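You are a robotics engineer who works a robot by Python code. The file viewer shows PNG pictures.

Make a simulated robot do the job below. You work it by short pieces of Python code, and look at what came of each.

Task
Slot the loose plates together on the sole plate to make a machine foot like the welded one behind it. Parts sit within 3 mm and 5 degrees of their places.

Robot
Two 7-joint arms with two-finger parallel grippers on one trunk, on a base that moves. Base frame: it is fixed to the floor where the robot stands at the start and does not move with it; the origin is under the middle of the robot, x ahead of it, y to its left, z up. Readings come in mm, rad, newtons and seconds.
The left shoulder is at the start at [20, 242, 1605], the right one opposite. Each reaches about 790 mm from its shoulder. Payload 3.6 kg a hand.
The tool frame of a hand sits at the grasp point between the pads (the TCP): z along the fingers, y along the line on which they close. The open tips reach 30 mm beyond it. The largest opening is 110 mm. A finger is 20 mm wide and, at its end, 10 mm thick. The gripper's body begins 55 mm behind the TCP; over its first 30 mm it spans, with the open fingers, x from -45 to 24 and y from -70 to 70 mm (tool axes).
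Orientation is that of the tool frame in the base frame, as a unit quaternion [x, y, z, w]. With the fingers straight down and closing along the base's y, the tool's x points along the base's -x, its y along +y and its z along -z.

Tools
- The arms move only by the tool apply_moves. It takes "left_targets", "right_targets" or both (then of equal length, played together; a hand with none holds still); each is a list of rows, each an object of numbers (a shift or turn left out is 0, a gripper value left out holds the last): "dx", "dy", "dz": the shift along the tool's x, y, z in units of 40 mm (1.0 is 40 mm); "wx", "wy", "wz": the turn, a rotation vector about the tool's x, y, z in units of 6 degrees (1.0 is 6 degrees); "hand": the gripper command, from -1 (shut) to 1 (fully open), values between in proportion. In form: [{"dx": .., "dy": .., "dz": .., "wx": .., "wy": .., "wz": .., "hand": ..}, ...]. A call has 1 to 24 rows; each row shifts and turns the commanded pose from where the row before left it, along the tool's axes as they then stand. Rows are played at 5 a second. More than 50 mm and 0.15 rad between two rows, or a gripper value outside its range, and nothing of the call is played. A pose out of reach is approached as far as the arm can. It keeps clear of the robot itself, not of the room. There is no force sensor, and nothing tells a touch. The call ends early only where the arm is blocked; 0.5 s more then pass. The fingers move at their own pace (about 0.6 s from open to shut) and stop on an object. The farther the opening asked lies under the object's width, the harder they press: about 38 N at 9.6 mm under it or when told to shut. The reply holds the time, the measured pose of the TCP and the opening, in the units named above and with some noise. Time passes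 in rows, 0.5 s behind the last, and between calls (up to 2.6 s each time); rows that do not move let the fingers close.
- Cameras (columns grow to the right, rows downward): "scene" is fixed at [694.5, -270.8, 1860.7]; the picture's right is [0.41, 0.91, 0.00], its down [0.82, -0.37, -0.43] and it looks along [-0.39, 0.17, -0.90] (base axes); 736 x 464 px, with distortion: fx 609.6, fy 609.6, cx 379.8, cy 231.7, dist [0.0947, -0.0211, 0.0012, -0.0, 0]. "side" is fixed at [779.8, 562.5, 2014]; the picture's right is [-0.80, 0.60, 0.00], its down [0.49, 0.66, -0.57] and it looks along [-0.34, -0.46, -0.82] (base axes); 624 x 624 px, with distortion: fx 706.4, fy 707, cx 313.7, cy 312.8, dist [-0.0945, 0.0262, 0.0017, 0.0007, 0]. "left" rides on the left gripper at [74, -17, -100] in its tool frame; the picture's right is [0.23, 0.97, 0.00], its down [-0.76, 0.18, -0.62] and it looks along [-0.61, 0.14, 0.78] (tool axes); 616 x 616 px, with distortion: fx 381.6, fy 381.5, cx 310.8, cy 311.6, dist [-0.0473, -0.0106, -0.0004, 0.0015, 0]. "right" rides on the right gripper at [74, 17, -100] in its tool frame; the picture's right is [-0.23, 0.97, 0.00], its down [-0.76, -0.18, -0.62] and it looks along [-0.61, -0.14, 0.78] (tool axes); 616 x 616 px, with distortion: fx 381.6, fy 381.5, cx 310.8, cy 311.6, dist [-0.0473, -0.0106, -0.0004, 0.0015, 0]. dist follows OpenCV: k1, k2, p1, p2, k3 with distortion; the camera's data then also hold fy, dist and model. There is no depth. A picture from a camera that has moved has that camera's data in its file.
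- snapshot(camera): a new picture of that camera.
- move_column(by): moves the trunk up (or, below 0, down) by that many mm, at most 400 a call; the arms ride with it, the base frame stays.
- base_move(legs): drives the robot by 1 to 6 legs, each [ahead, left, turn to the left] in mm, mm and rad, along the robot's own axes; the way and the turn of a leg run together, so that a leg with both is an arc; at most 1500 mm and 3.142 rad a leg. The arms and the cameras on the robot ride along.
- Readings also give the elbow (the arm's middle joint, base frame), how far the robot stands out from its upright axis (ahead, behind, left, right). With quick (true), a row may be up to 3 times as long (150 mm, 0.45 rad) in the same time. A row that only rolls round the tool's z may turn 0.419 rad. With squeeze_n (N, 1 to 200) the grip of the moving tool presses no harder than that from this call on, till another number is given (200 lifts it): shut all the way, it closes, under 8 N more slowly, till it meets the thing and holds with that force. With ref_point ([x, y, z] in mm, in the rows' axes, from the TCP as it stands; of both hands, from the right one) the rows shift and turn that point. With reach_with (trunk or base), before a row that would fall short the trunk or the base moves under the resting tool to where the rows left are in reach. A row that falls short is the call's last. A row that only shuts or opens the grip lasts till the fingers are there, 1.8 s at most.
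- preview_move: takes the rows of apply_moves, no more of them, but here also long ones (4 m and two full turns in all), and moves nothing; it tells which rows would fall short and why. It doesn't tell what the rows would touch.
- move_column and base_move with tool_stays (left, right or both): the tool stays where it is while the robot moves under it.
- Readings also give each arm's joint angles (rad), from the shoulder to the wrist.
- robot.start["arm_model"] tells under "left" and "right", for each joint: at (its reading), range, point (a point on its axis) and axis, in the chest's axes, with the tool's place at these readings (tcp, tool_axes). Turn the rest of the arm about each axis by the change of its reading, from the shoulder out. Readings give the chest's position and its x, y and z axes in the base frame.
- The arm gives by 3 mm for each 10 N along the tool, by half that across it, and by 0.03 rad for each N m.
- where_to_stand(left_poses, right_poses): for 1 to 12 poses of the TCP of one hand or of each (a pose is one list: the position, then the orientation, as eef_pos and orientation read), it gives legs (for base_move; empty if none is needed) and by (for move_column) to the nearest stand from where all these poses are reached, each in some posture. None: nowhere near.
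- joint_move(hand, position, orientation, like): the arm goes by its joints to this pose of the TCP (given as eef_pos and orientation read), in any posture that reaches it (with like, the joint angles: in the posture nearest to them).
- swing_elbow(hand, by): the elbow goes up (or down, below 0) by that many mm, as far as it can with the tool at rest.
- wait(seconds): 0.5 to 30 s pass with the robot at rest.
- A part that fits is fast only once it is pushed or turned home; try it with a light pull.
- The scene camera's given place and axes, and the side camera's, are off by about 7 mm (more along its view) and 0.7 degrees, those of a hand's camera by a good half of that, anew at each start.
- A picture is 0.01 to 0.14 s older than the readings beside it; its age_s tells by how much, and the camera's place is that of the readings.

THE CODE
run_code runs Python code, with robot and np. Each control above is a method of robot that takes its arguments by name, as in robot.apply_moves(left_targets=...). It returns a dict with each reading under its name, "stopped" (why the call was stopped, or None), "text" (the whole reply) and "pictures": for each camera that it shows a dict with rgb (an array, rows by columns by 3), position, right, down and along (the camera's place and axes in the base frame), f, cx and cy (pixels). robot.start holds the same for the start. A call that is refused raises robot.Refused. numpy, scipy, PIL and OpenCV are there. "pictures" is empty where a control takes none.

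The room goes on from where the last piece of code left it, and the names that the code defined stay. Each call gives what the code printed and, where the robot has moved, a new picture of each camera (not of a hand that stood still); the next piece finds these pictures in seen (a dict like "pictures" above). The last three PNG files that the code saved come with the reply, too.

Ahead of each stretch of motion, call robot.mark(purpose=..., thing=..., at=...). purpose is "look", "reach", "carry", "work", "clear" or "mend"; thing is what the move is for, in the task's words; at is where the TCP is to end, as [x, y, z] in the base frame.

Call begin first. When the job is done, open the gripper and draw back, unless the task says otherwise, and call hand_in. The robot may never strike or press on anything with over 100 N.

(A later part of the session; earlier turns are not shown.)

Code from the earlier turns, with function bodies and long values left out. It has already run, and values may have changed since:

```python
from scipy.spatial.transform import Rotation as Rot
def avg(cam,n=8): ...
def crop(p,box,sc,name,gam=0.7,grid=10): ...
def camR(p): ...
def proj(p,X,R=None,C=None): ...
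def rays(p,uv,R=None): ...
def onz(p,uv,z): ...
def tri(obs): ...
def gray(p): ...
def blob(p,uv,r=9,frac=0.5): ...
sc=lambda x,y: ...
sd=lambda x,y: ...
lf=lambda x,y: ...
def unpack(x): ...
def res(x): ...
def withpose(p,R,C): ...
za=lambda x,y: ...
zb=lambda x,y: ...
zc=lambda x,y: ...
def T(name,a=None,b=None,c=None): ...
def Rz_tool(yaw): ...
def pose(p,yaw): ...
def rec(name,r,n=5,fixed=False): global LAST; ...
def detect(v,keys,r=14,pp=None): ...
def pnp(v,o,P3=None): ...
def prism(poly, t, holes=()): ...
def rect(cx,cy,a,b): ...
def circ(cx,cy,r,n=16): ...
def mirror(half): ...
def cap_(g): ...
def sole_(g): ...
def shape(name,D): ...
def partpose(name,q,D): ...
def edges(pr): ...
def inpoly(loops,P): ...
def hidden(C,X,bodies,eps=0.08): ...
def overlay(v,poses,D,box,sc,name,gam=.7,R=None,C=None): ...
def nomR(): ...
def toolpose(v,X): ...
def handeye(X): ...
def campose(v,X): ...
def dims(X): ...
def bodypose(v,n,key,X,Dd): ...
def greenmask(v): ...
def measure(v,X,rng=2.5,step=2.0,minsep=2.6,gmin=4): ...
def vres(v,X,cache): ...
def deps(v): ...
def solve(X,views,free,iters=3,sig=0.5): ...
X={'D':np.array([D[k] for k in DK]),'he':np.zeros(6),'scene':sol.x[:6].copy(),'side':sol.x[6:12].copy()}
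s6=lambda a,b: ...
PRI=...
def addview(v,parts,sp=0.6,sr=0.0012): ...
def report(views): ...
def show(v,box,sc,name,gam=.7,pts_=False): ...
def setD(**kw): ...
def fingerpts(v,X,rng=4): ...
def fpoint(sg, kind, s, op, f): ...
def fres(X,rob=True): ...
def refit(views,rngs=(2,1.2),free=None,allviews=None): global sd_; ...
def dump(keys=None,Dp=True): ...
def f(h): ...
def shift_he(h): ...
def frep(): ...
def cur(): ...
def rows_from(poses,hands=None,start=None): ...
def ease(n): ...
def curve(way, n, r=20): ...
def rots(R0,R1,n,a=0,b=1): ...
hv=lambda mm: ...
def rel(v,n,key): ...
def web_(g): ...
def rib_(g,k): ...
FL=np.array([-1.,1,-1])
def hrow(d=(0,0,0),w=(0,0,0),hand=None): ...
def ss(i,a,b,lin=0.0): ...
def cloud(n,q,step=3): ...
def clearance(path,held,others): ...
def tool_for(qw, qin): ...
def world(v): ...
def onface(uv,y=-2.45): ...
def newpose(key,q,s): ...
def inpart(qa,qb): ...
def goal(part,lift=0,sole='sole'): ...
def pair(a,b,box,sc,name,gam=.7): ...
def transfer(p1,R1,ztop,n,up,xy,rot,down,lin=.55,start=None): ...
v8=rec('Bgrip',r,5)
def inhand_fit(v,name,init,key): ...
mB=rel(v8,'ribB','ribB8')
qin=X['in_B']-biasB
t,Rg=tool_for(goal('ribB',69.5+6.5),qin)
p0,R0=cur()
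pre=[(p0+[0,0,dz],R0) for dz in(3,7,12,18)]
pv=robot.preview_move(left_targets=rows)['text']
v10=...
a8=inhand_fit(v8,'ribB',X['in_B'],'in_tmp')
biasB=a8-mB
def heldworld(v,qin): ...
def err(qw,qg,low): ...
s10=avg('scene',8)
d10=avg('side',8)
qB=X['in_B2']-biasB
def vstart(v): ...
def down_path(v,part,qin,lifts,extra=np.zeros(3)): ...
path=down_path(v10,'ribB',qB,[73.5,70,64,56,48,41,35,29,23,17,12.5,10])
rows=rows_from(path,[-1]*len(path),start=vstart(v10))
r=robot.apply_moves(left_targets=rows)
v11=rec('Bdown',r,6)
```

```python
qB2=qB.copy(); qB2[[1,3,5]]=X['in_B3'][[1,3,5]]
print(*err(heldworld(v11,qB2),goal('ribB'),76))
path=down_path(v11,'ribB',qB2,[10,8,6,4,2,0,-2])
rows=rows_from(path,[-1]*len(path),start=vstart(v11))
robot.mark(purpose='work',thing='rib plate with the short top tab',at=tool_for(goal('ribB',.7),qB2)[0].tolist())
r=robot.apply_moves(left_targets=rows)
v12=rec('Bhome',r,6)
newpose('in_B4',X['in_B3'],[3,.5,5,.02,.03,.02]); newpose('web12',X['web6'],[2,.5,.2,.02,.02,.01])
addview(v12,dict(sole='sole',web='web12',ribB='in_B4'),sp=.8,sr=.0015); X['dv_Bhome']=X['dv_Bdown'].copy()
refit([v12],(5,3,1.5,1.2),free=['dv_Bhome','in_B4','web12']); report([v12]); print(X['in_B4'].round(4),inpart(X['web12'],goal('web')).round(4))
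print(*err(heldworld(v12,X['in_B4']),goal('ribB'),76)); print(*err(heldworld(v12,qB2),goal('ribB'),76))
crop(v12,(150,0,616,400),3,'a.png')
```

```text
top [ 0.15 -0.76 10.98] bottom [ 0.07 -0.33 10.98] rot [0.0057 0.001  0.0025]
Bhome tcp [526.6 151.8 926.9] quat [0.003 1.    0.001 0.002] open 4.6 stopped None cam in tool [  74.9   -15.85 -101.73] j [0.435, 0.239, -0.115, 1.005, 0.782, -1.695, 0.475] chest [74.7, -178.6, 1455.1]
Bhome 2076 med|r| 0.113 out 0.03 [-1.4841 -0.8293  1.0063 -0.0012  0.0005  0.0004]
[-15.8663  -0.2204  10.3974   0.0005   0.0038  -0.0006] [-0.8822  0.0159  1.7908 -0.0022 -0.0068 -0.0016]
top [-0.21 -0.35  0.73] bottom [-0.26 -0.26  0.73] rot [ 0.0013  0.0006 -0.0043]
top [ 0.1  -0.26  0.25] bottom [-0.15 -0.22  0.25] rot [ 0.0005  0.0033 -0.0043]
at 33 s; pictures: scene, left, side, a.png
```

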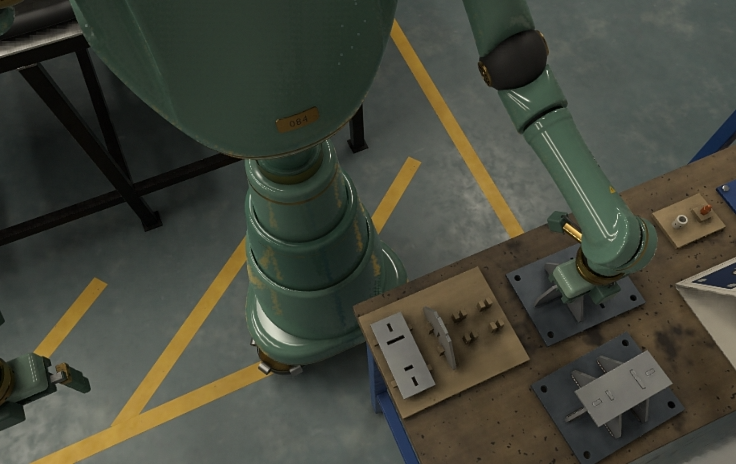

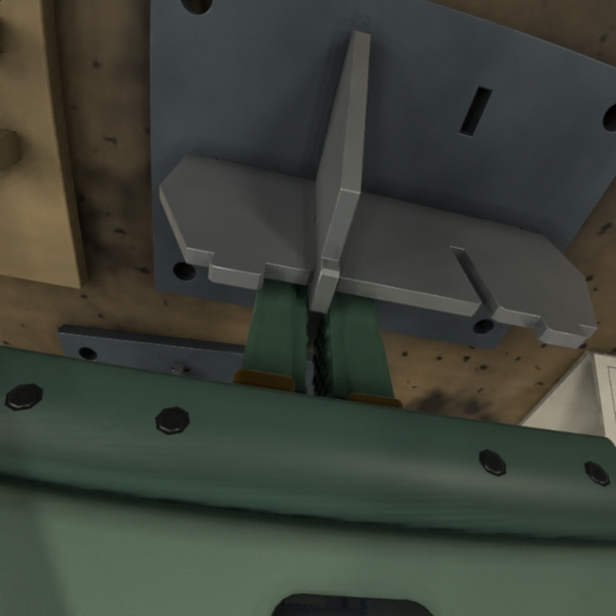

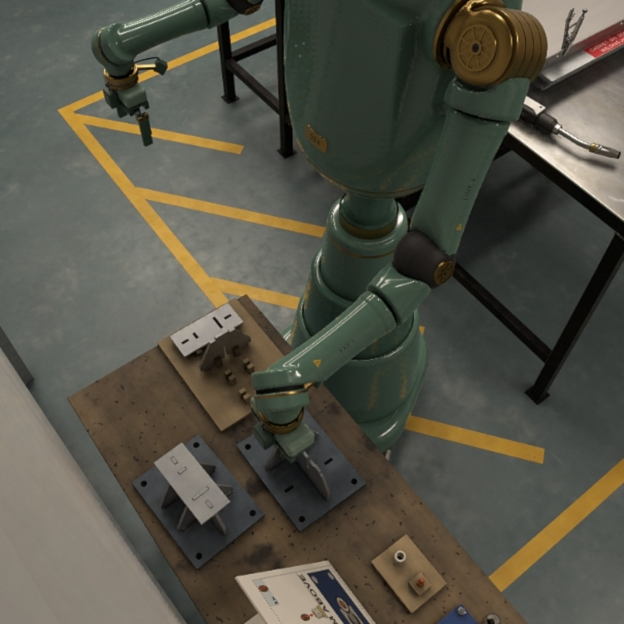

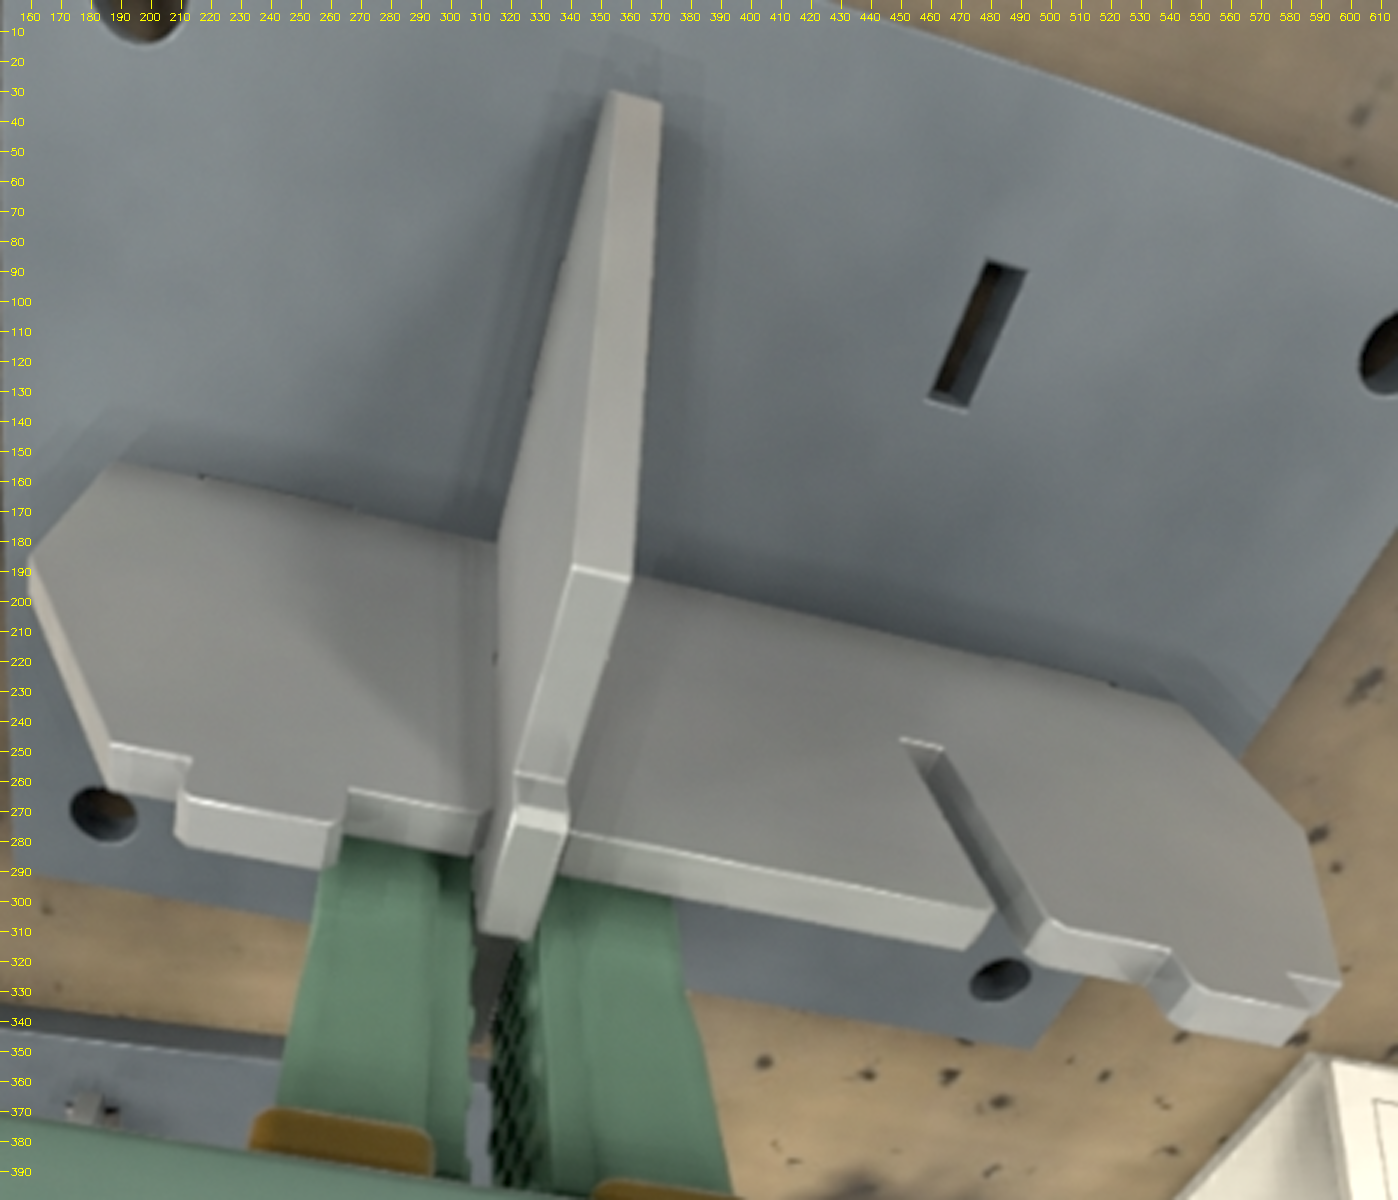

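```python
X['ribB12']=heldworld(v12,X['in_B4']); PRI['ribB12']=(X['ribB12'].copy(),np.r_[1,1,1,.02,.01,.01])
robot.mark(purpose='clear',thing='rib plate with the short top tab',at=[526,152,987])
r=robot.apply_moves(left_targets=[hrow((0,0,dz),hand=hv(26)) for dz in(1,1.5,6,14,20,20)]); LAST=r
gA=X['ribA'].copy(); gA[3:5]=0
t,Rg=tool_for(gA,np.r_[-16,0,9.5,0,0,0]); print(t,r['left_eef_pos'])
path=transfer(t,Rg,997,16,(-1,3),(0,11),(0,11),(9.5,16))
print(np.array([p for p,_ in path]).round(0).T)
rows=rows_from(path,[hv(26)]*len(path)); pv=robot.preview_move(left_targets=rows)['text']; print(pv)
if 'every row' in pv:
    robot.mark(purpose='reach',thing='rib plate with the long top tab',at=t.tolist())
    r=robot.apply_moves(left_targets=rows)
    v13=rec('Apre',r,6)
    newpose('ribA13',X['ribA'],[1,1,.2,.03,.001,.02])
    addview(v13,dict(sole='sole',ribA='ribA13',cap='cap'),sp=.8,sr=.0015)
    refit([v13],(6,4,2.5,1.5,1.2),free=['dv_Apre','ribA13']); report([v13]); print(inpart(X['ribA13'],X['ribA']).round(4),rel(v13,'ribA','ribA13').round(4))
    show(v13,(0,0,616,420),2.3,'a.png')
```

```text
[512.872263   -78.24402935 935.97660588] [526.0, 150.5, 987.4]
[[526. 525. 523. 522. 520. 519. 517. 515. 514. 513. 513. 513. 513. 513. 513. 513.]
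 [143. 127. 106.  80.  51.  21.  -7. -33. -55. -71. -78. -78. -78. -78. -78. -78.]
 [992. 995. 997. 997. 997. 997. 997. 997. 997. 996. 988. 977. 963. 950. 940. 936.]]
every row is in reach
Apre tcp [512.7 -77.3 938.5] quat [-0.002  1.    -0.001 -0.001] open 26.0 stopped None cam in tool [ 73.67 -17.   -99.42] j [0.431, -0.11, -0.344, 1.045, 0.599, -1.778, 0.906] chest [74.5, -178.7, 1455.3]
Apre 1602 med|r| 0.120 out 0.04 [-0.5839 -0.2951 -0.2841 -0.0007 -0.0001  0.0001]
[0.0336 0.1493 0.0778 0.0011 0.0007 0.0004] [-15.226   -0.4283   7.3084   0.0029  -0.0007  -0.0055]
at 38 s; pictures: scene, left, side, a.png
```

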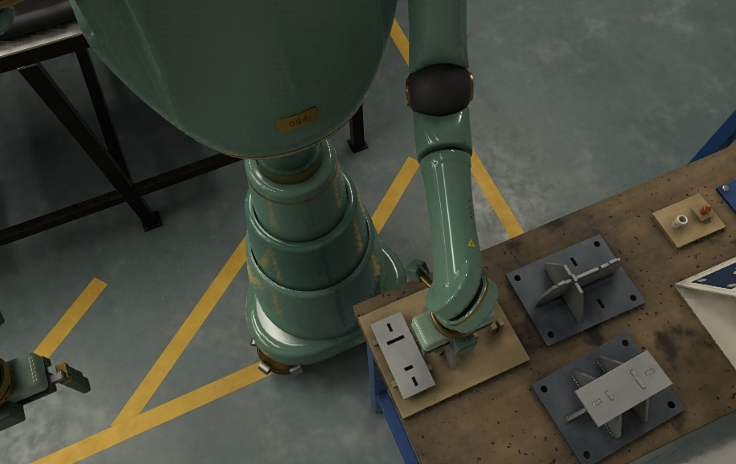

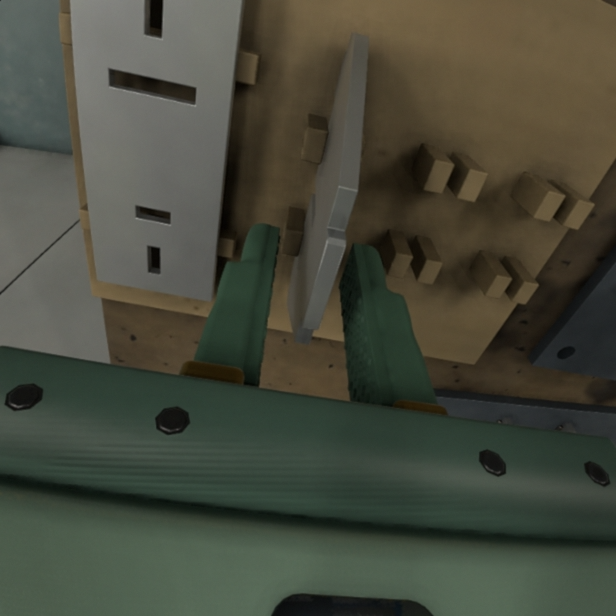

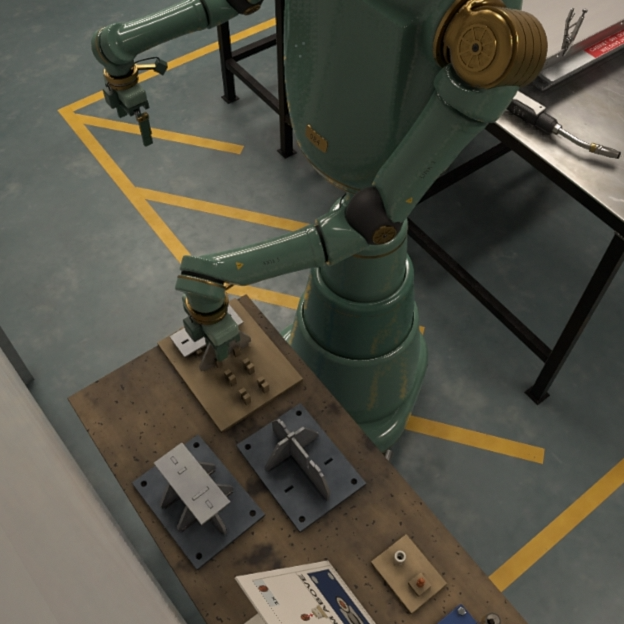

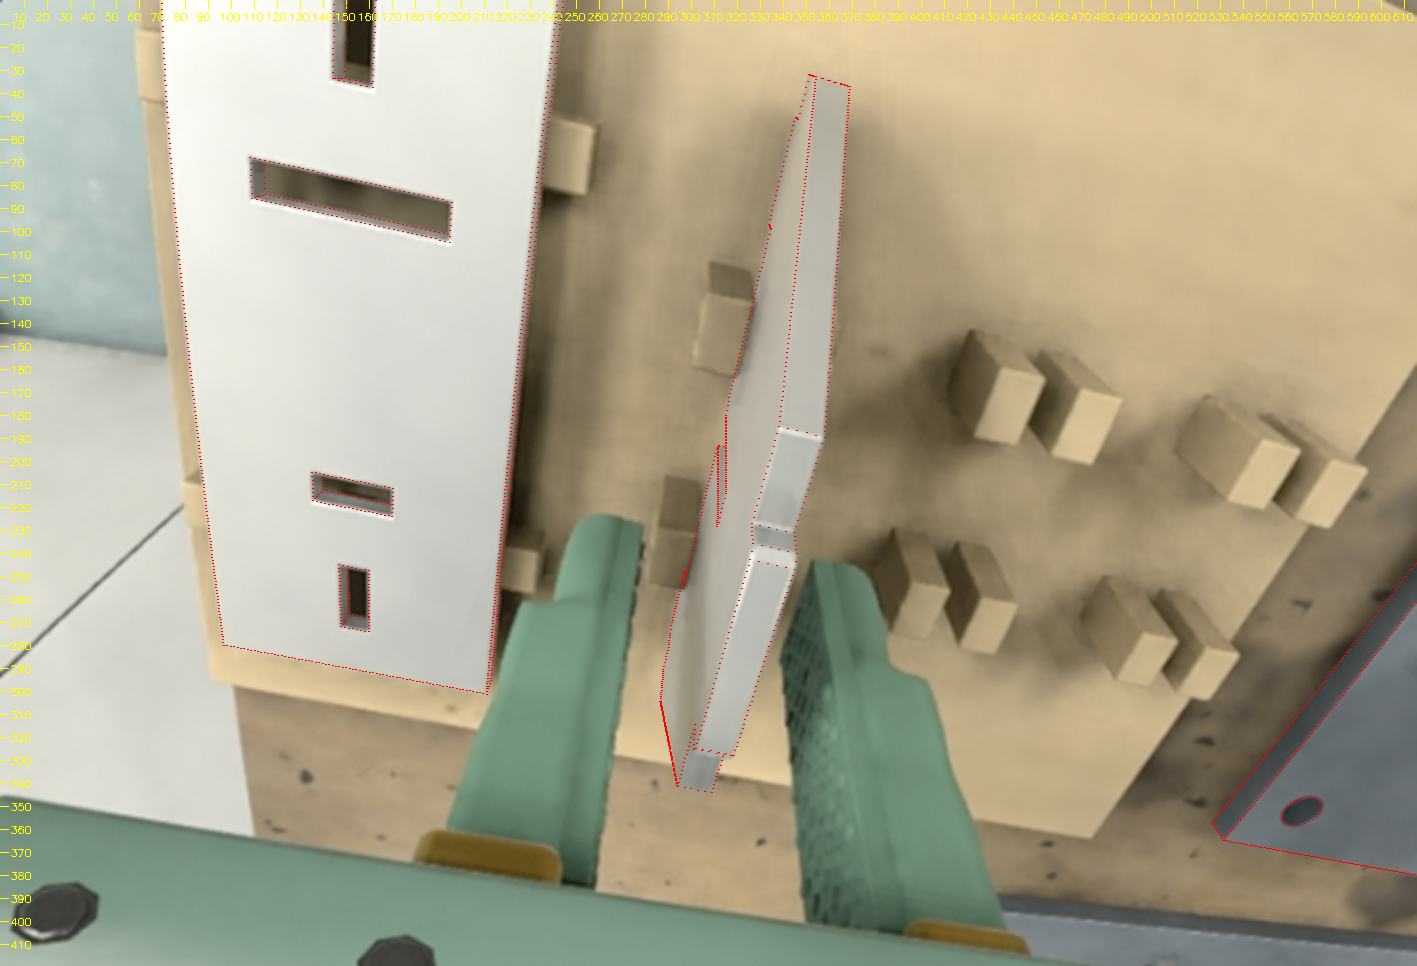

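```python
robot.mark(purpose='reach',thing='rib plate with the long top tab',at=[513.3,-77.8,937])
r=robot.apply_moves(left_targets=[hrow((.6,-.5,-1.5),(0.0025,-0.0007,-0.005),hv(15)),hrow(hand=-1)])
v14=rec('Agrip',r,5)
newpose('ribA14',X['ribA13'],[1,1,.1,.03,.001,.02])
addview(v14,dict(sole='sole',ribA='ribA14',cap='cap'),sp=.8,sr=.0015); X['dv_Agrip']=X['dv_Apre'].copy()
refit([v14],(4,2.5,1.5,1.2),free=['dv_Agrip','ribA14']); report([v14]); mA=rel(v14,'ribA','ribA14'); print(inpart(X['ribA14'],X['ribA13']).round(4),mA.round(4))
a14=inhand_fit(v14,'ribA',mA,'in_tmp'); biasA=a14-mA; biasA[[1,3,5]]=0; print('bias',biasA.round(4))
assert abs(mA[1])<.6 and r['left_opening']<6
newpose('in_A',a14,[3,.5,5,.02,.03,.02])
t,Rg=tool_for(goal('ribA',69.5+6.5),mA)
robot.mark(purpose='carry',thing='rib plate with the long top tab',at=t.tolist())
r=robot.apply_moves(left_targets=[hrow((0,0,dz),hand=-1) for dz in(1,2,3,4,4,5,5,4)])
v15=rec('Alift',r,4)
addview(v15,dict(sole='sole',ribA='in_A',cap='cap'),sp=.8,sr=.0015); X['dv_Alift']=X['dv_Agrip'].copy()
refit([v15],(5,3,1.5,1.2),free=['dv_Alift','in_A']); report([v15]); print((X['in_A']-a14).round(4))
rr=vres(v15,X,{}); nA=(v15['M']['bi']==1); print(nA.sum(),np.median(abs(rr[nA])))
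assert abs(X['in_A'][2]-a14[2])<1.5 and nA.sum()>200 and np.median(abs(rr[nA]))<.3
path=transfer(t,Rg,1032,18,(0,6),(1.5,14),(2,14),(12,18))
X['qin']=mA; print(clearance(path,('ribA','qin'),[('ribB','ribB12'),('web','web6'),('sole','sole')])); del X['qin']
print(np.array([p for p,_ in path]).round(0).T)
rows=rows_from(path,[-1]*len(path)); pv=robot.preview_move(left_targets=rows)['text']; print(pv)
assert 'every row' in pv
r=robot.apply_moves(left_targets=rows)
v16=rec('Ahover',r,8)
newpose('in_A2',X['in_A'],[3,.5,5,.02,.03,.02]); newpose('web16',X['web6'],[2,.5,.2,.02,.02,.01])
addview(v16,dict(sole='sole',web='web16',ribB='ribB12',ribA='in_A2'),sp=.8,sr=.0015)
refit([v16],(5,3,1.5,1.2),free=['dv_Ahover','in_A2','web16','ribB12']); report([v16]); print(X['in_A2'].round(4),'web',inpart(X['web16'],goal('web')).round(4),'B',inpart(X['ribB12'],goal('ribB')).round(4))
qA=mA.copy(); qA[[1,3,5]]=X['in_A2'][[1,3,5]]
for q in(X['in_A2'],qA): print(*err(heldworld(v16,q),goal('ribA'),76))
show(v16,(80,0,480,400),3.2,'a.png')
```

```text
Agrip tcp [513.4 -77.6 936.1] quat [ 0.003  1.    -0.002  0.   ] open 4.7 stopped None cam in tool [  72.91  -16.14 -100.14] j [0.44, -0.11, -0.347, 1.03, 0.599, -1.766, 0.894] chest [74.5, -178.6, 1455.3]
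Agrip 1427 med|r| 0.115 out 0.03 [-0.2109 -0.0759  0.4298  0.0007  0.0017  0.0018]
[ 0.6867  0.3812  0.0236 -0.0042  0.0012 -0.0024] [-15.612   -0.1035   9.021   -0.0008   0.0007   0.0004]
bias [ 0.1523  0.     -0.4009  0.      0.0035  0.    ]
Alift tcp [512.4 -77.9 965. ] quat [ 0.004  1.    -0.002  0.001] open 4.7 stopped None cam in tool [ 72.38 -15.98 -98.98] j [0.415, -0.112, -0.33, 1.162, 0.653, -1.92, 0.956] chest [74.6, -178.6, 1455.2]
Alift 1293 med|r| 0.116 out 0.05 [ 0.1257  0.7746 -0.2224  0.0014  0.0025  0.0036]
[ 0.1215  0.0132 -0.3275  0.0002  0.0016 -0.0012]
525 0.17027130179343203
[161. 161. 156. 147. 131. 109.  81.  54.  33.  27.  27.  33.  31.  24.  19.  13.   8.   6.]
[[ 512.  513.  513.  514.  515.  516.  518.  519.  521.  522.  523.  524.  525.  525.  525.  525.  525.  525.]
 [ -78.  -75.  -63.  -45.  -21.    7.   38.   70.  101.  130.  157.  178.  193.  201.  201.  201.  201.  201.]
 [ 971.  983.  998. 1014. 1026. 1032. 1032. 1032. 1032. 1032. 1032. 1032. 1030. 1025. 1018. 1012. 1007. 1005.]]
every row is in reach
Ahover tcp [ 525.8  199.1 1003.8] quat [-0.001  1.     0.002  0.003] open 4.7 stopped None cam in tool [  74.33  -14.45 -100.21] j [0.417, 0.271, 0.072, 1.257, 0.922, -2.073, 0.55] chest [74.7, -178.3, 1454.6]
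Ahover 2095 med|r| 0.115 out 0.02 [-1.7962  0.0775  1.2824 -0.0006  0.0029 -0.0002]
[-15.4764  -0.0362   8.6582  -0.0014   0.0043   0.0002] web [-0.0556 -0.2464  0.8993  0.0009  0.0001 -0.0007] B [-0.0538 -0.2194  0.3828  0.0002  0.0026 -0.0046]
top [-1.02 -1.92 76.17] bottom [-1.14 -1.77 76.17] rot [0.002  0.0016 0.0039]
top [-1.16 -1.92 76.53] bottom [-0.99 -1.77 76.53] rot [ 0.002  -0.0021  0.0039]
at 45 s; pictures: scene, left, side, a.png
```

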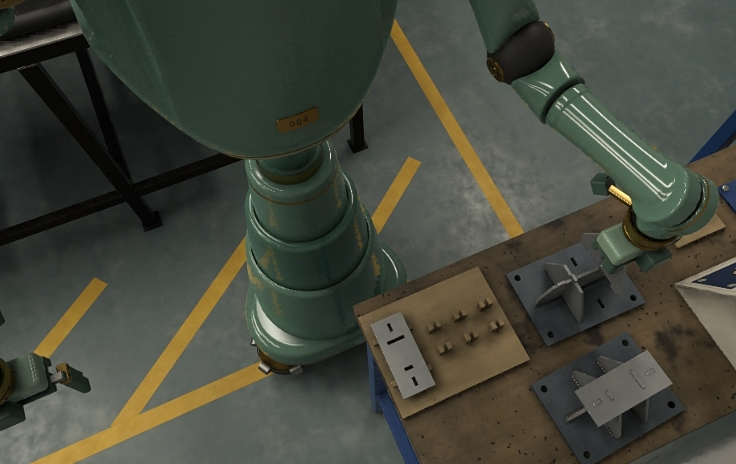

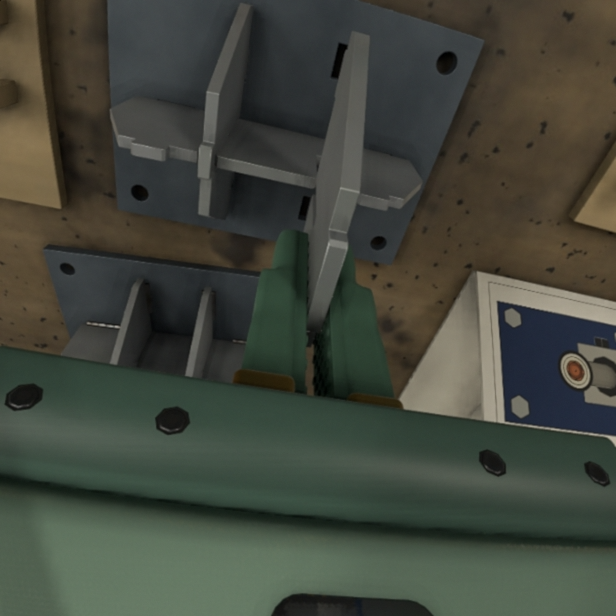

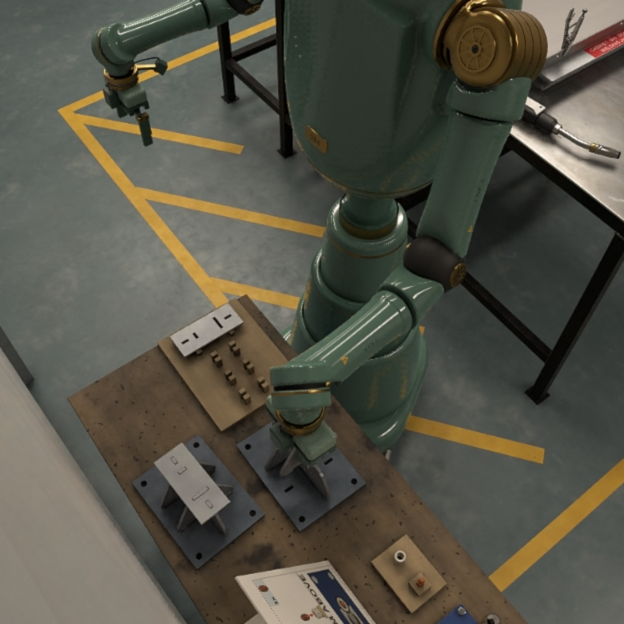

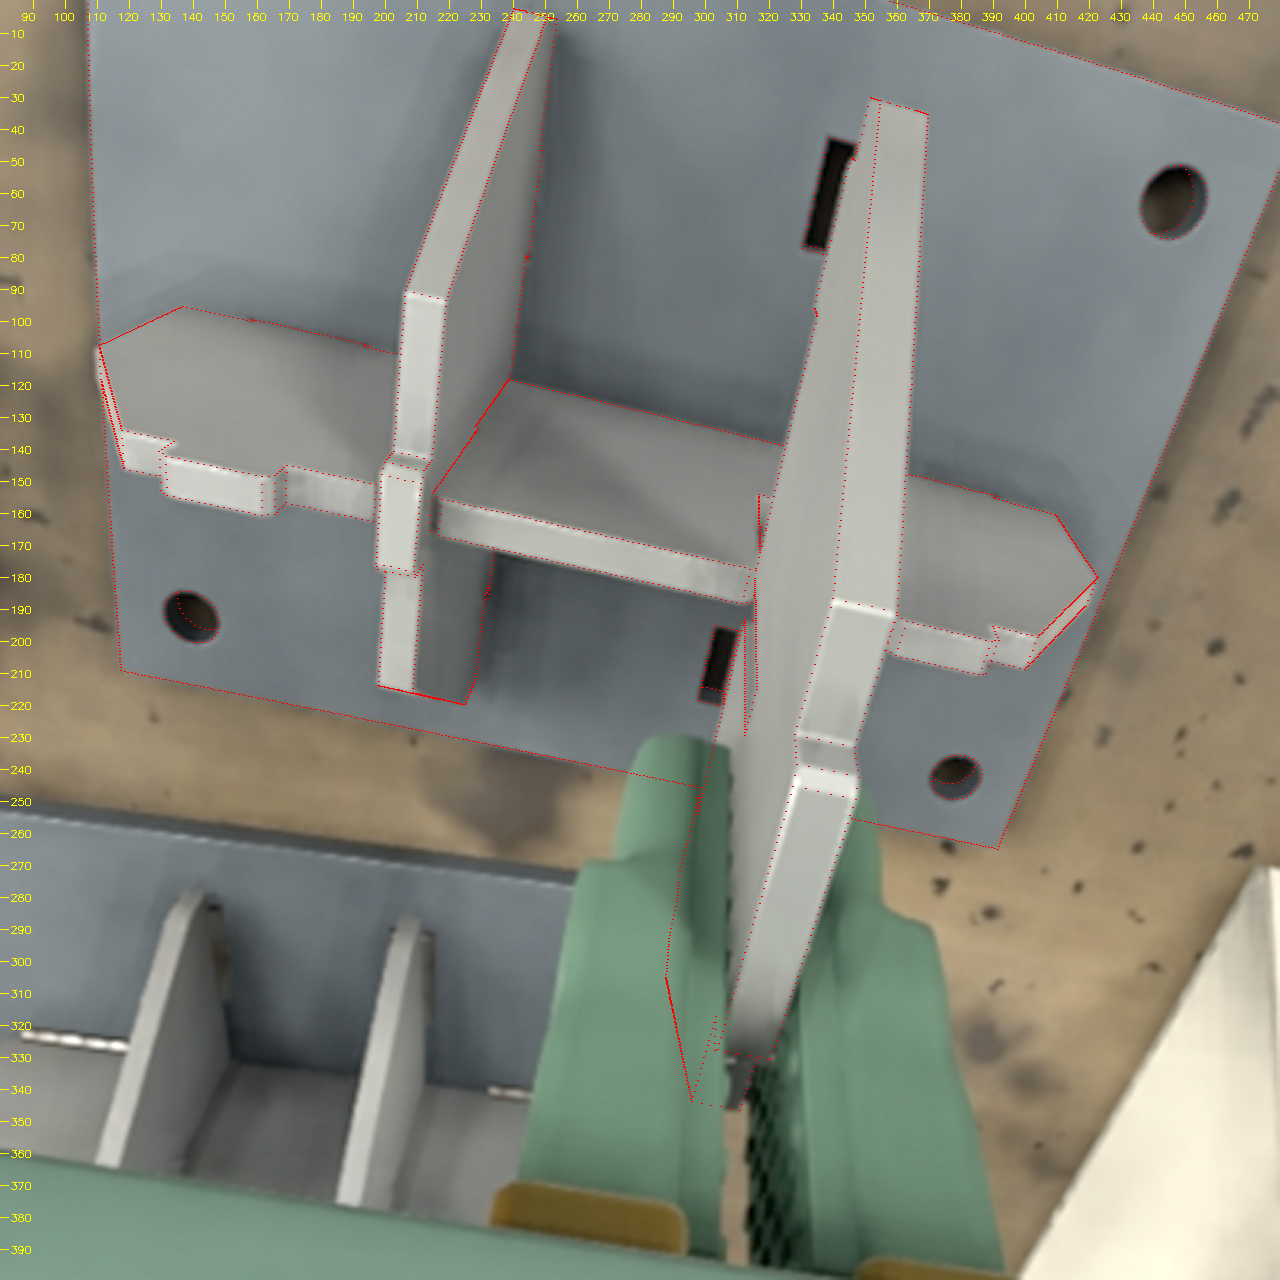

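```python
path=down_path(v16,'ribA',qA,[74.5,71,64,56,48,41,35,29,23,17,12.5,10])
rows=rows_from(path,[-1]*len(path),start=vstart(v16))
robot.mark(purpose='carry',thing='rib plate with the long top tab',at=path[-1][0].tolist())
r=robot.apply_moves(left_targets=rows)
v17=rec('Adown',r,6)
newpose('in_A3',X['in_A2'],[3,.5,5,.02,.03,.02]); newpose('web17',X['web16'],[1,.5,.2,.02,.02,.01]); newpose('ribB17',X['ribB12'],[.5,.5,.2,.02,.005,.01])
addview(v17,dict(sole='sole',web='web17',ribB='ribB17',ribA='in_A3'),sp=.8,sr=.0015); X['dv_Adown']=X['dv_Ahover'].copy()
refit([v17],(5,3,1.5,1.2),free=['dv_Adown','in_A3','web17','ribB17']); report([v17]); print(X['in_A3'].round(4),inpart(X['web17'],goal('web')).round(4))
qA2=qA.copy(); qA2[[1,3,5]]=X['in_A3'][[1,3,5]]
for q in(X['in_A3'],qA2): print(*err(heldworld(v17,q),goal('ribA'),76))
show(v17,(50,0,520,400),3,'a.png')
```

```text
Adown tcp [524.9 202.1 939.1] quat [0.002 1.    0.002 0.001] open 4.7 stopped None cam in tool [ 71.54 -16.29 -99.31] j [0.457, 0.291, -0.028, 0.965, 0.798, -1.712, 0.374] chest [74.7, -178.5, 1454.6]
Adown 2587 med|r| 0.132 out 0.02 [ 0.3548 -0.5309 -0.7274 -0.0009  0.0027  0.0006]
[-15.5257  -0.0459   8.7913  -0.001    0.0036   0.0002] [-0.0451  0.3668  0.7653 -0.0005 -0.0013 -0.0041]
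top [0.21 0.54 9.65] bottom [-0.14  0.7   9.66] rot [ 0.0021  0.0047 -0.0013]
top [0.13 0.54 9.88] bottom [-0.    0.7   9.88] rot [ 0.0021  0.0017 -0.0013]
at 47 s; pictures: scene, left, side, a.png
```

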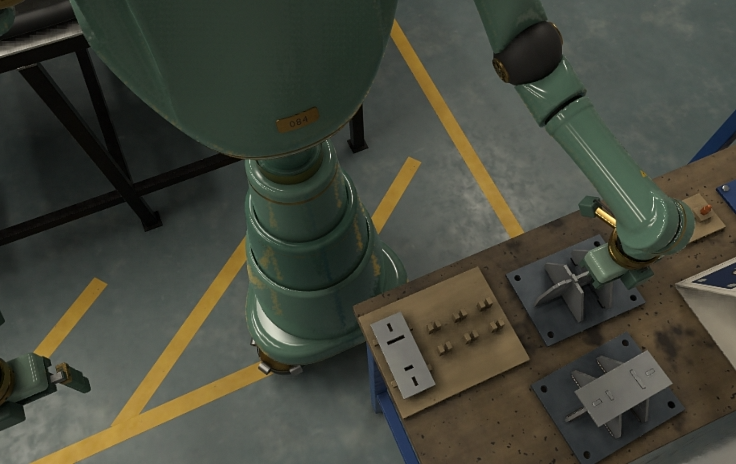

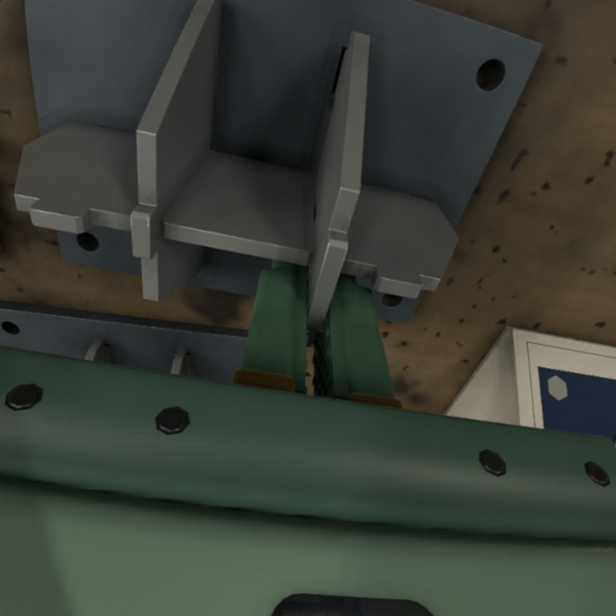

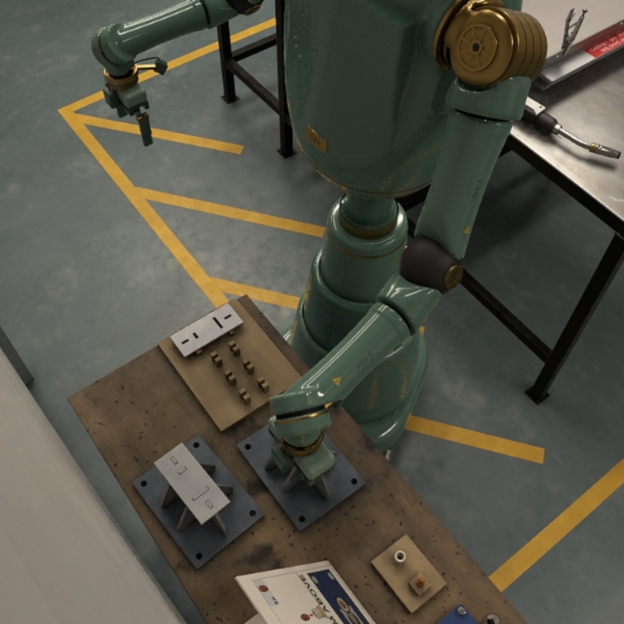

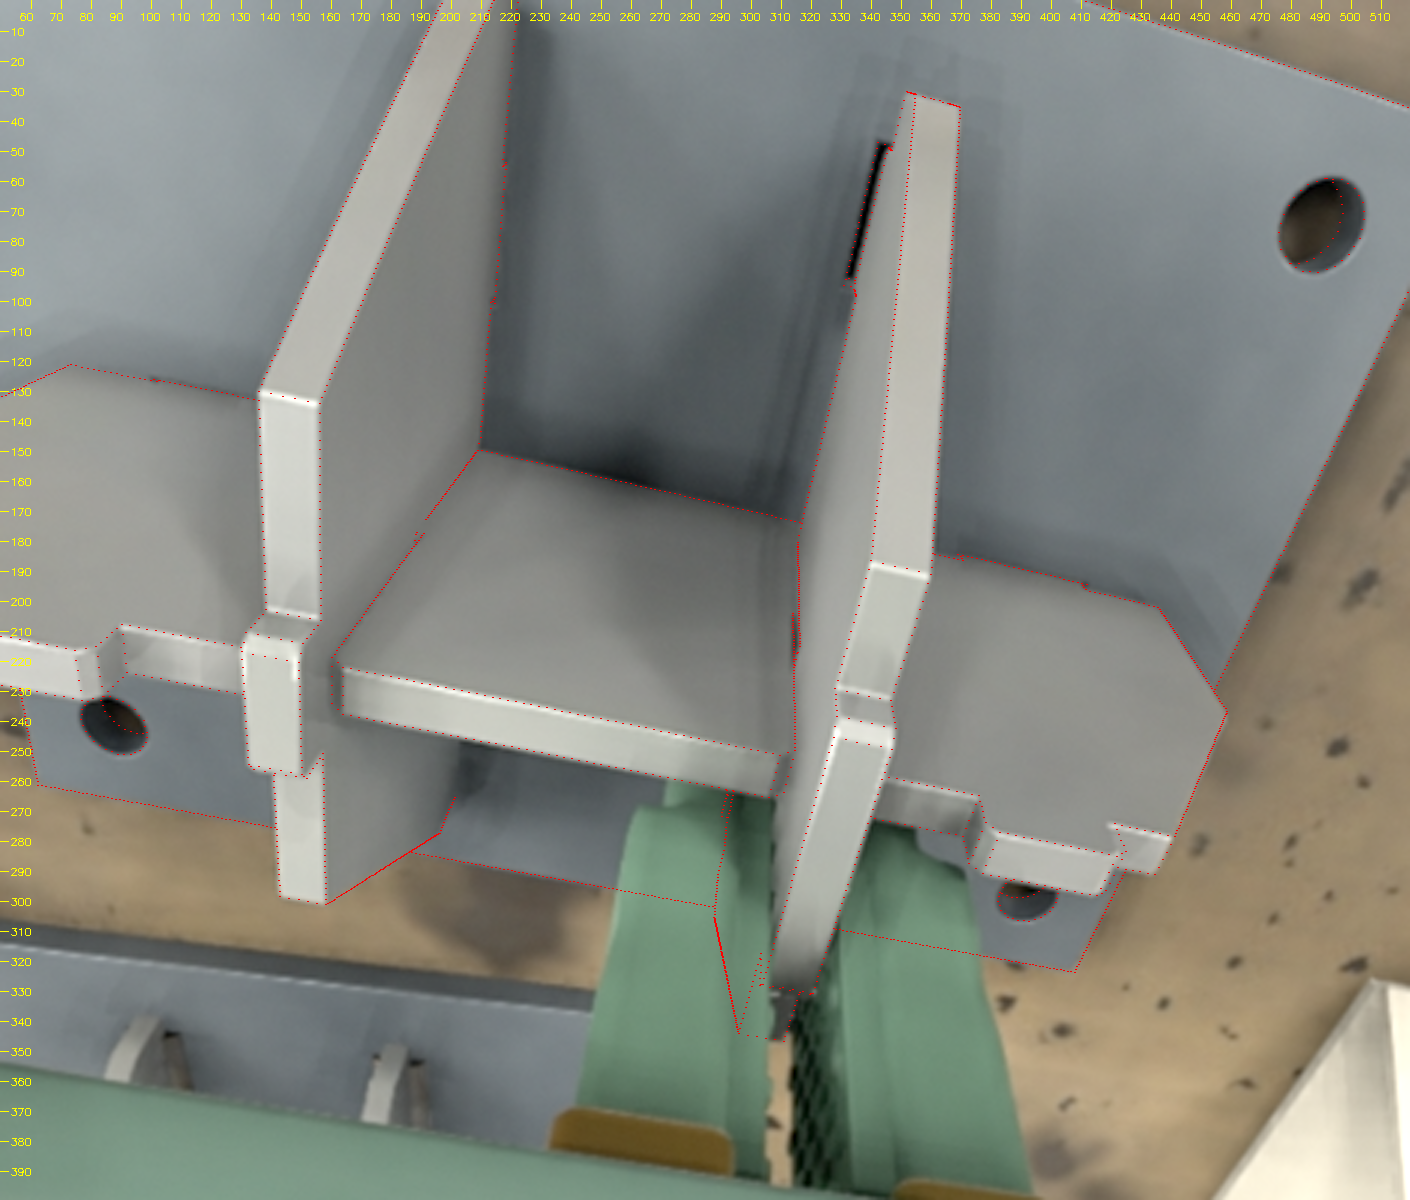

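```python
path=down_path(v17,'ribA',qA2,[9.3,8,6,4,2,0,-2],np.array([0,-.2,0]))
rows=rows_from(path,[-1]*len(path),start=vstart(v17))
robot.mark(purpose='work',thing='rib plate with the long top tab',at=tool_for(goal('ribA',.7),qA2)[0].tolist())
r=robot.apply_moves(left_targets=rows)
v18=rec('Ahome',r,6)
newpose('in_A4',X['in_A3'],[3,.5,5,.02,.03,.02]); newpose('web18',X['web17'],[1,.5,.2,.02,.02,.01]); newpose('ribB18',X['ribB17'],[.5,.5,.2,.02,.005,.01])
addview(v18,dict(sole='sole',web='web18',ribB='ribB18',ribA='in_A4'),sp=.8,sr=.0015); X['dv_Ahome']=X['dv_Adown'].copy()
refit([v18],(5,3,1.5,1.2),free=['dv_Ahome','in_A4','web18','ribB18']); report([v18]); print(X['in_A4'].round(4),inpart(X['web18'],goal('web')).round(4))
for q in(X['in_A4'],qA2): print(*err(heldworld(v18,q),goal('ribA'),76))
show(v18,(50,0,520,400),3,'a.png')
```

```text
Ahome tcp [526.9 202.9 928.3] quat [0.002 1.    0.001 0.   ] open 4.7 stopped None cam in tool [ 74.23 -16.4  -99.23] j [0.473, 0.291, -0.042, 0.909, 0.782, -1.656, 0.344] chest [74.4, -178.9, 1454.7]
Ahome 1979 med|r| 0.114 out 0.03 [-1.6911 -1.6378  0.1333 -0.0004  0.0028  0.0011]
[-15.5599  -0.0558   8.9033  -0.0006   0.0029   0.0003] [-0.2827  0.2424  1.1043 -0.0022 -0.0019 -0.0024]
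top [ 0.15  0.23 -0.14] bottom [-0.31  0.3  -0.14] rot [ 0.0009  0.006  -0.0008]
top [ 0.1   0.24 -0.02] bottom [-0.19  0.28 -0.02] rot [ 0.0005  0.0038 -0.0009]
at 49 s; pictures: scene, left, side, a.png
```

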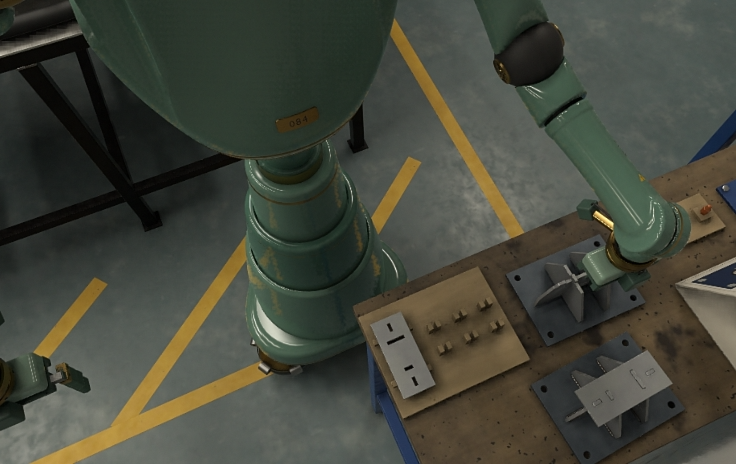

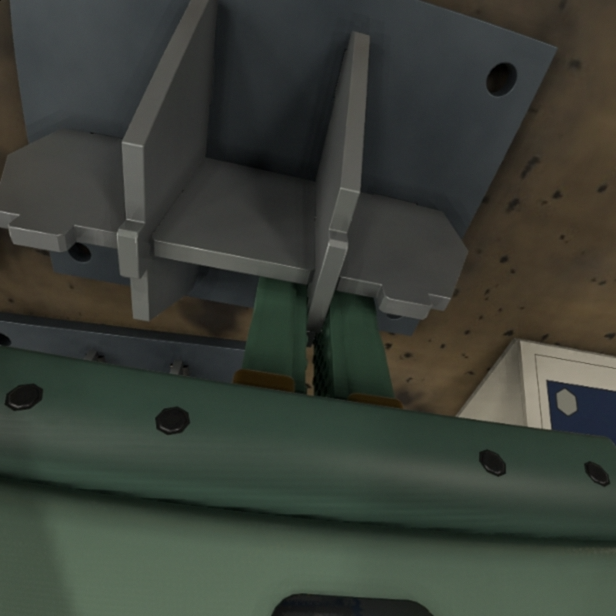

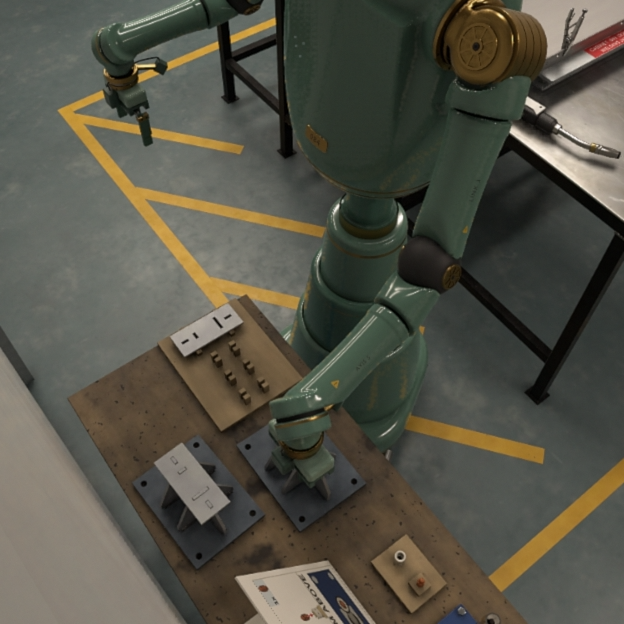

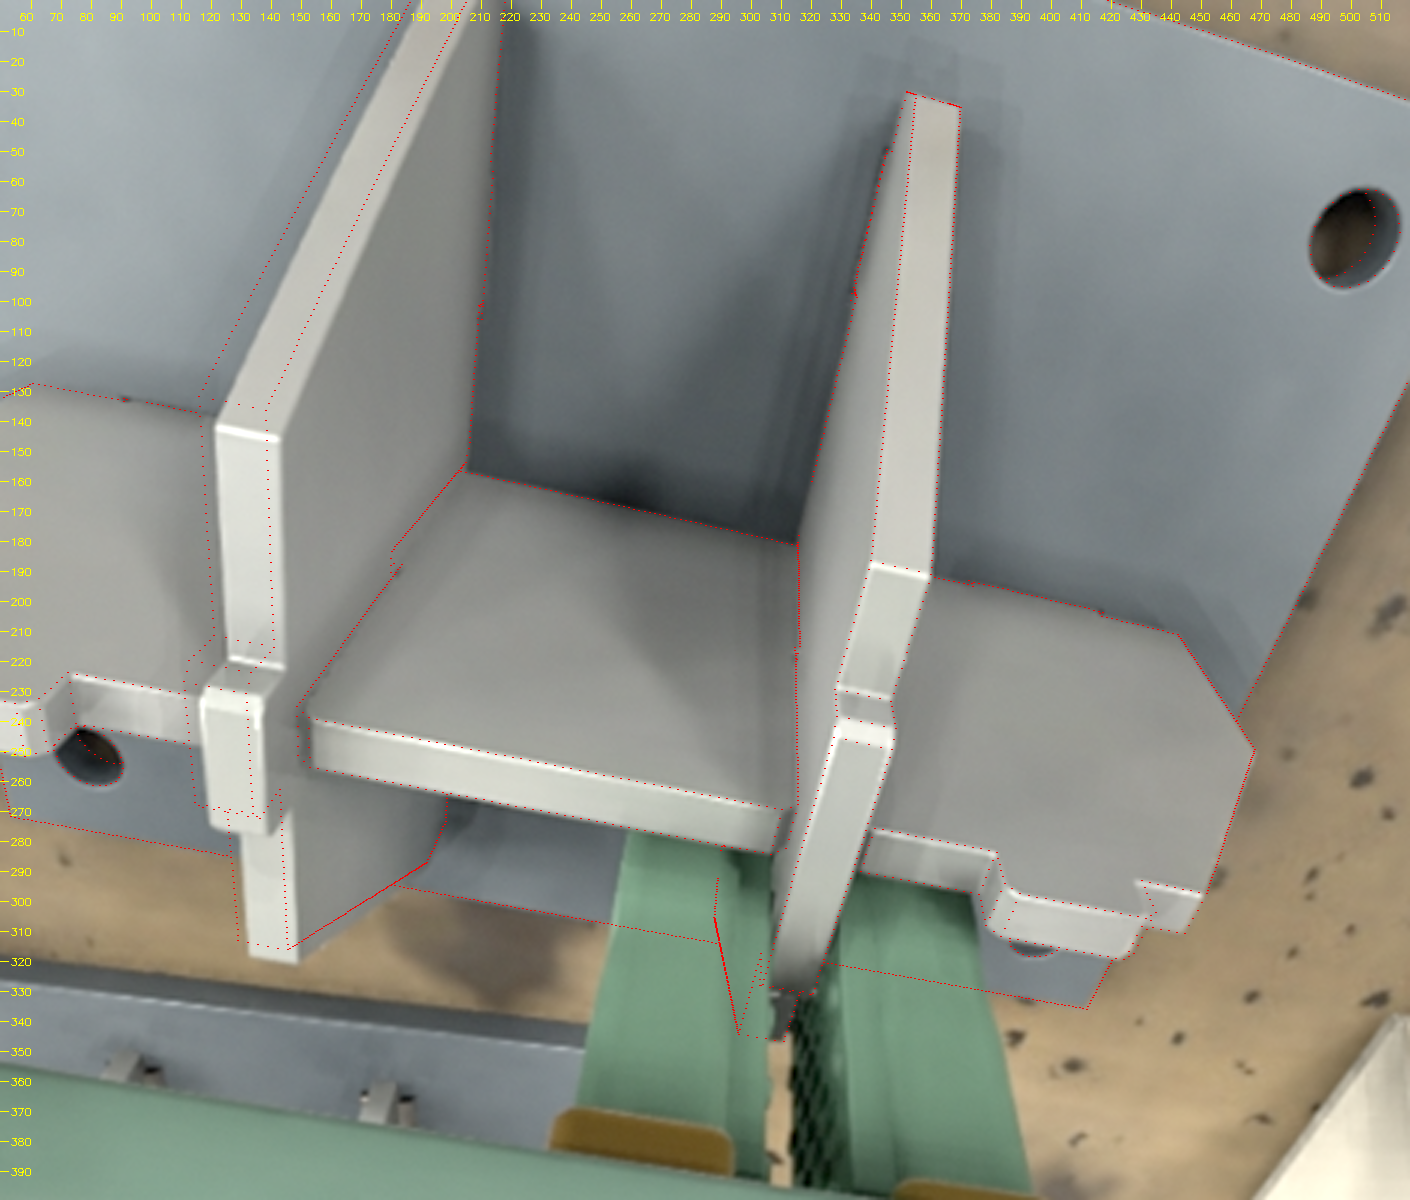

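```python
X['ribB18']=X['ribB17'].copy(); refit([v18],(3,1.5,1.2),free=['dv_Ahome','in_A4','web18','ribB18']); report([v18])
X['ribA18']=heldworld(v18,X['in_A4']); PRI['ribA18']=(X['ribA18'].copy(),np.r_[1,1,1,.02,.01,.01])
for n,k in(('web','web18'),('ribB','ribB18'),('ribA','ribA18')): print(n,inpart(X[k],goal(n)).round(4))
robot.mark(purpose='clear',thing='rib plate with the long top tab',at=[526,202,988])
r=robot.apply_moves(left_targets=[hrow((0,0,dz),hand=hv(26)) for dz in(1,1.5,6,14,20,20)]); LAST=r
gC=X['cap'].copy()
t,Rg=tool_for(gC,np.r_[0,0,-22,0,0,0]); t=t+[0,0,1.5]; print(t,r['left_eef_pos'])
path=transfer(t,Rg,995,20,(-1,3),(0,14),(0,14),(8,20))
print(np.array([p for p,_ in path]).round(0).T)
rows=rows_from(path,[hv(76)]*len(path)); pv=robot.preview_move(left_targets=rows)['text']; print(pv)
assert 'every row' in pv
robot.mark(purpose='reach',thing='cap plate',at=t.tolist())
r=robot.apply_moves(left_targets=rows)
v19=rec('Cpre',r,6)
addview(v19,dict(cap='cap'),sp=.8,sr=.0015)
refit([v19],(8,5,2.5,1.5,1.2),free=['dv_Cpre']); report([v19]); print(rel(v19,'cap','cap').round(4))
show(v19,(0,0,616,420),2.3,'a.png')
```

```text
Ahome 2625 med|r| 0.127 out 0.03 [-1.7519 -1.6683  0.1603 -0.0003  0.0022  0.0007]
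web [-0.0993  0.3147  0.7014 -0.0006 -0.0011 -0.0019]
ribB [ 0.5918 -0.0265  0.0378 -0.0029  0.0062 -0.0045]
ribA [ 0.0775  0.2072 -0.0998  0.0013  0.0053 -0.0009]
[ 496.64026376 -145.01120753  907.32721021] [524.9, 202.4, 988.4]
[[ 524.  523.  521.  519.  516.  514.  511.  508.  505.  503.  500.  499.  497.  497.  497.  497.  497.  497.  497.  497.]
 [ 194.  179.  156.  129.   98.   64.   29.   -6.  -40.  -72.  -99. -121. -137. -145. -145. -145. -145. -145. -145. -145.]
 [ 992.  994.  995.  995.  995.  995.  995.  995.  993.  988.  980.  972.  962.  951.  941.  931.  922.  915.  910.  907.]]
every row is in reach
Cpre tcp [ 498.9 -146.5  908.3] quat [ 0.001  1.    -0.002  0.001] open 75.8 stopped None cam in tool [ 74.47 -14.85 -99.69] j [0.518, -0.185, -0.557, 0.78, 0.581, -1.548, 0.99] chest [74.6, -179.6, 1456.6]
Cpre 1220 med|r| 0.174 out 0.05 [-1.0905  1.4044  0.003   0.      0.0009  0.0026]
[ -1.1935   0.1844 -24.474    0.0041   0.001   -0.0013]
at 55 s; pictures: scene, left, side, a.png
```

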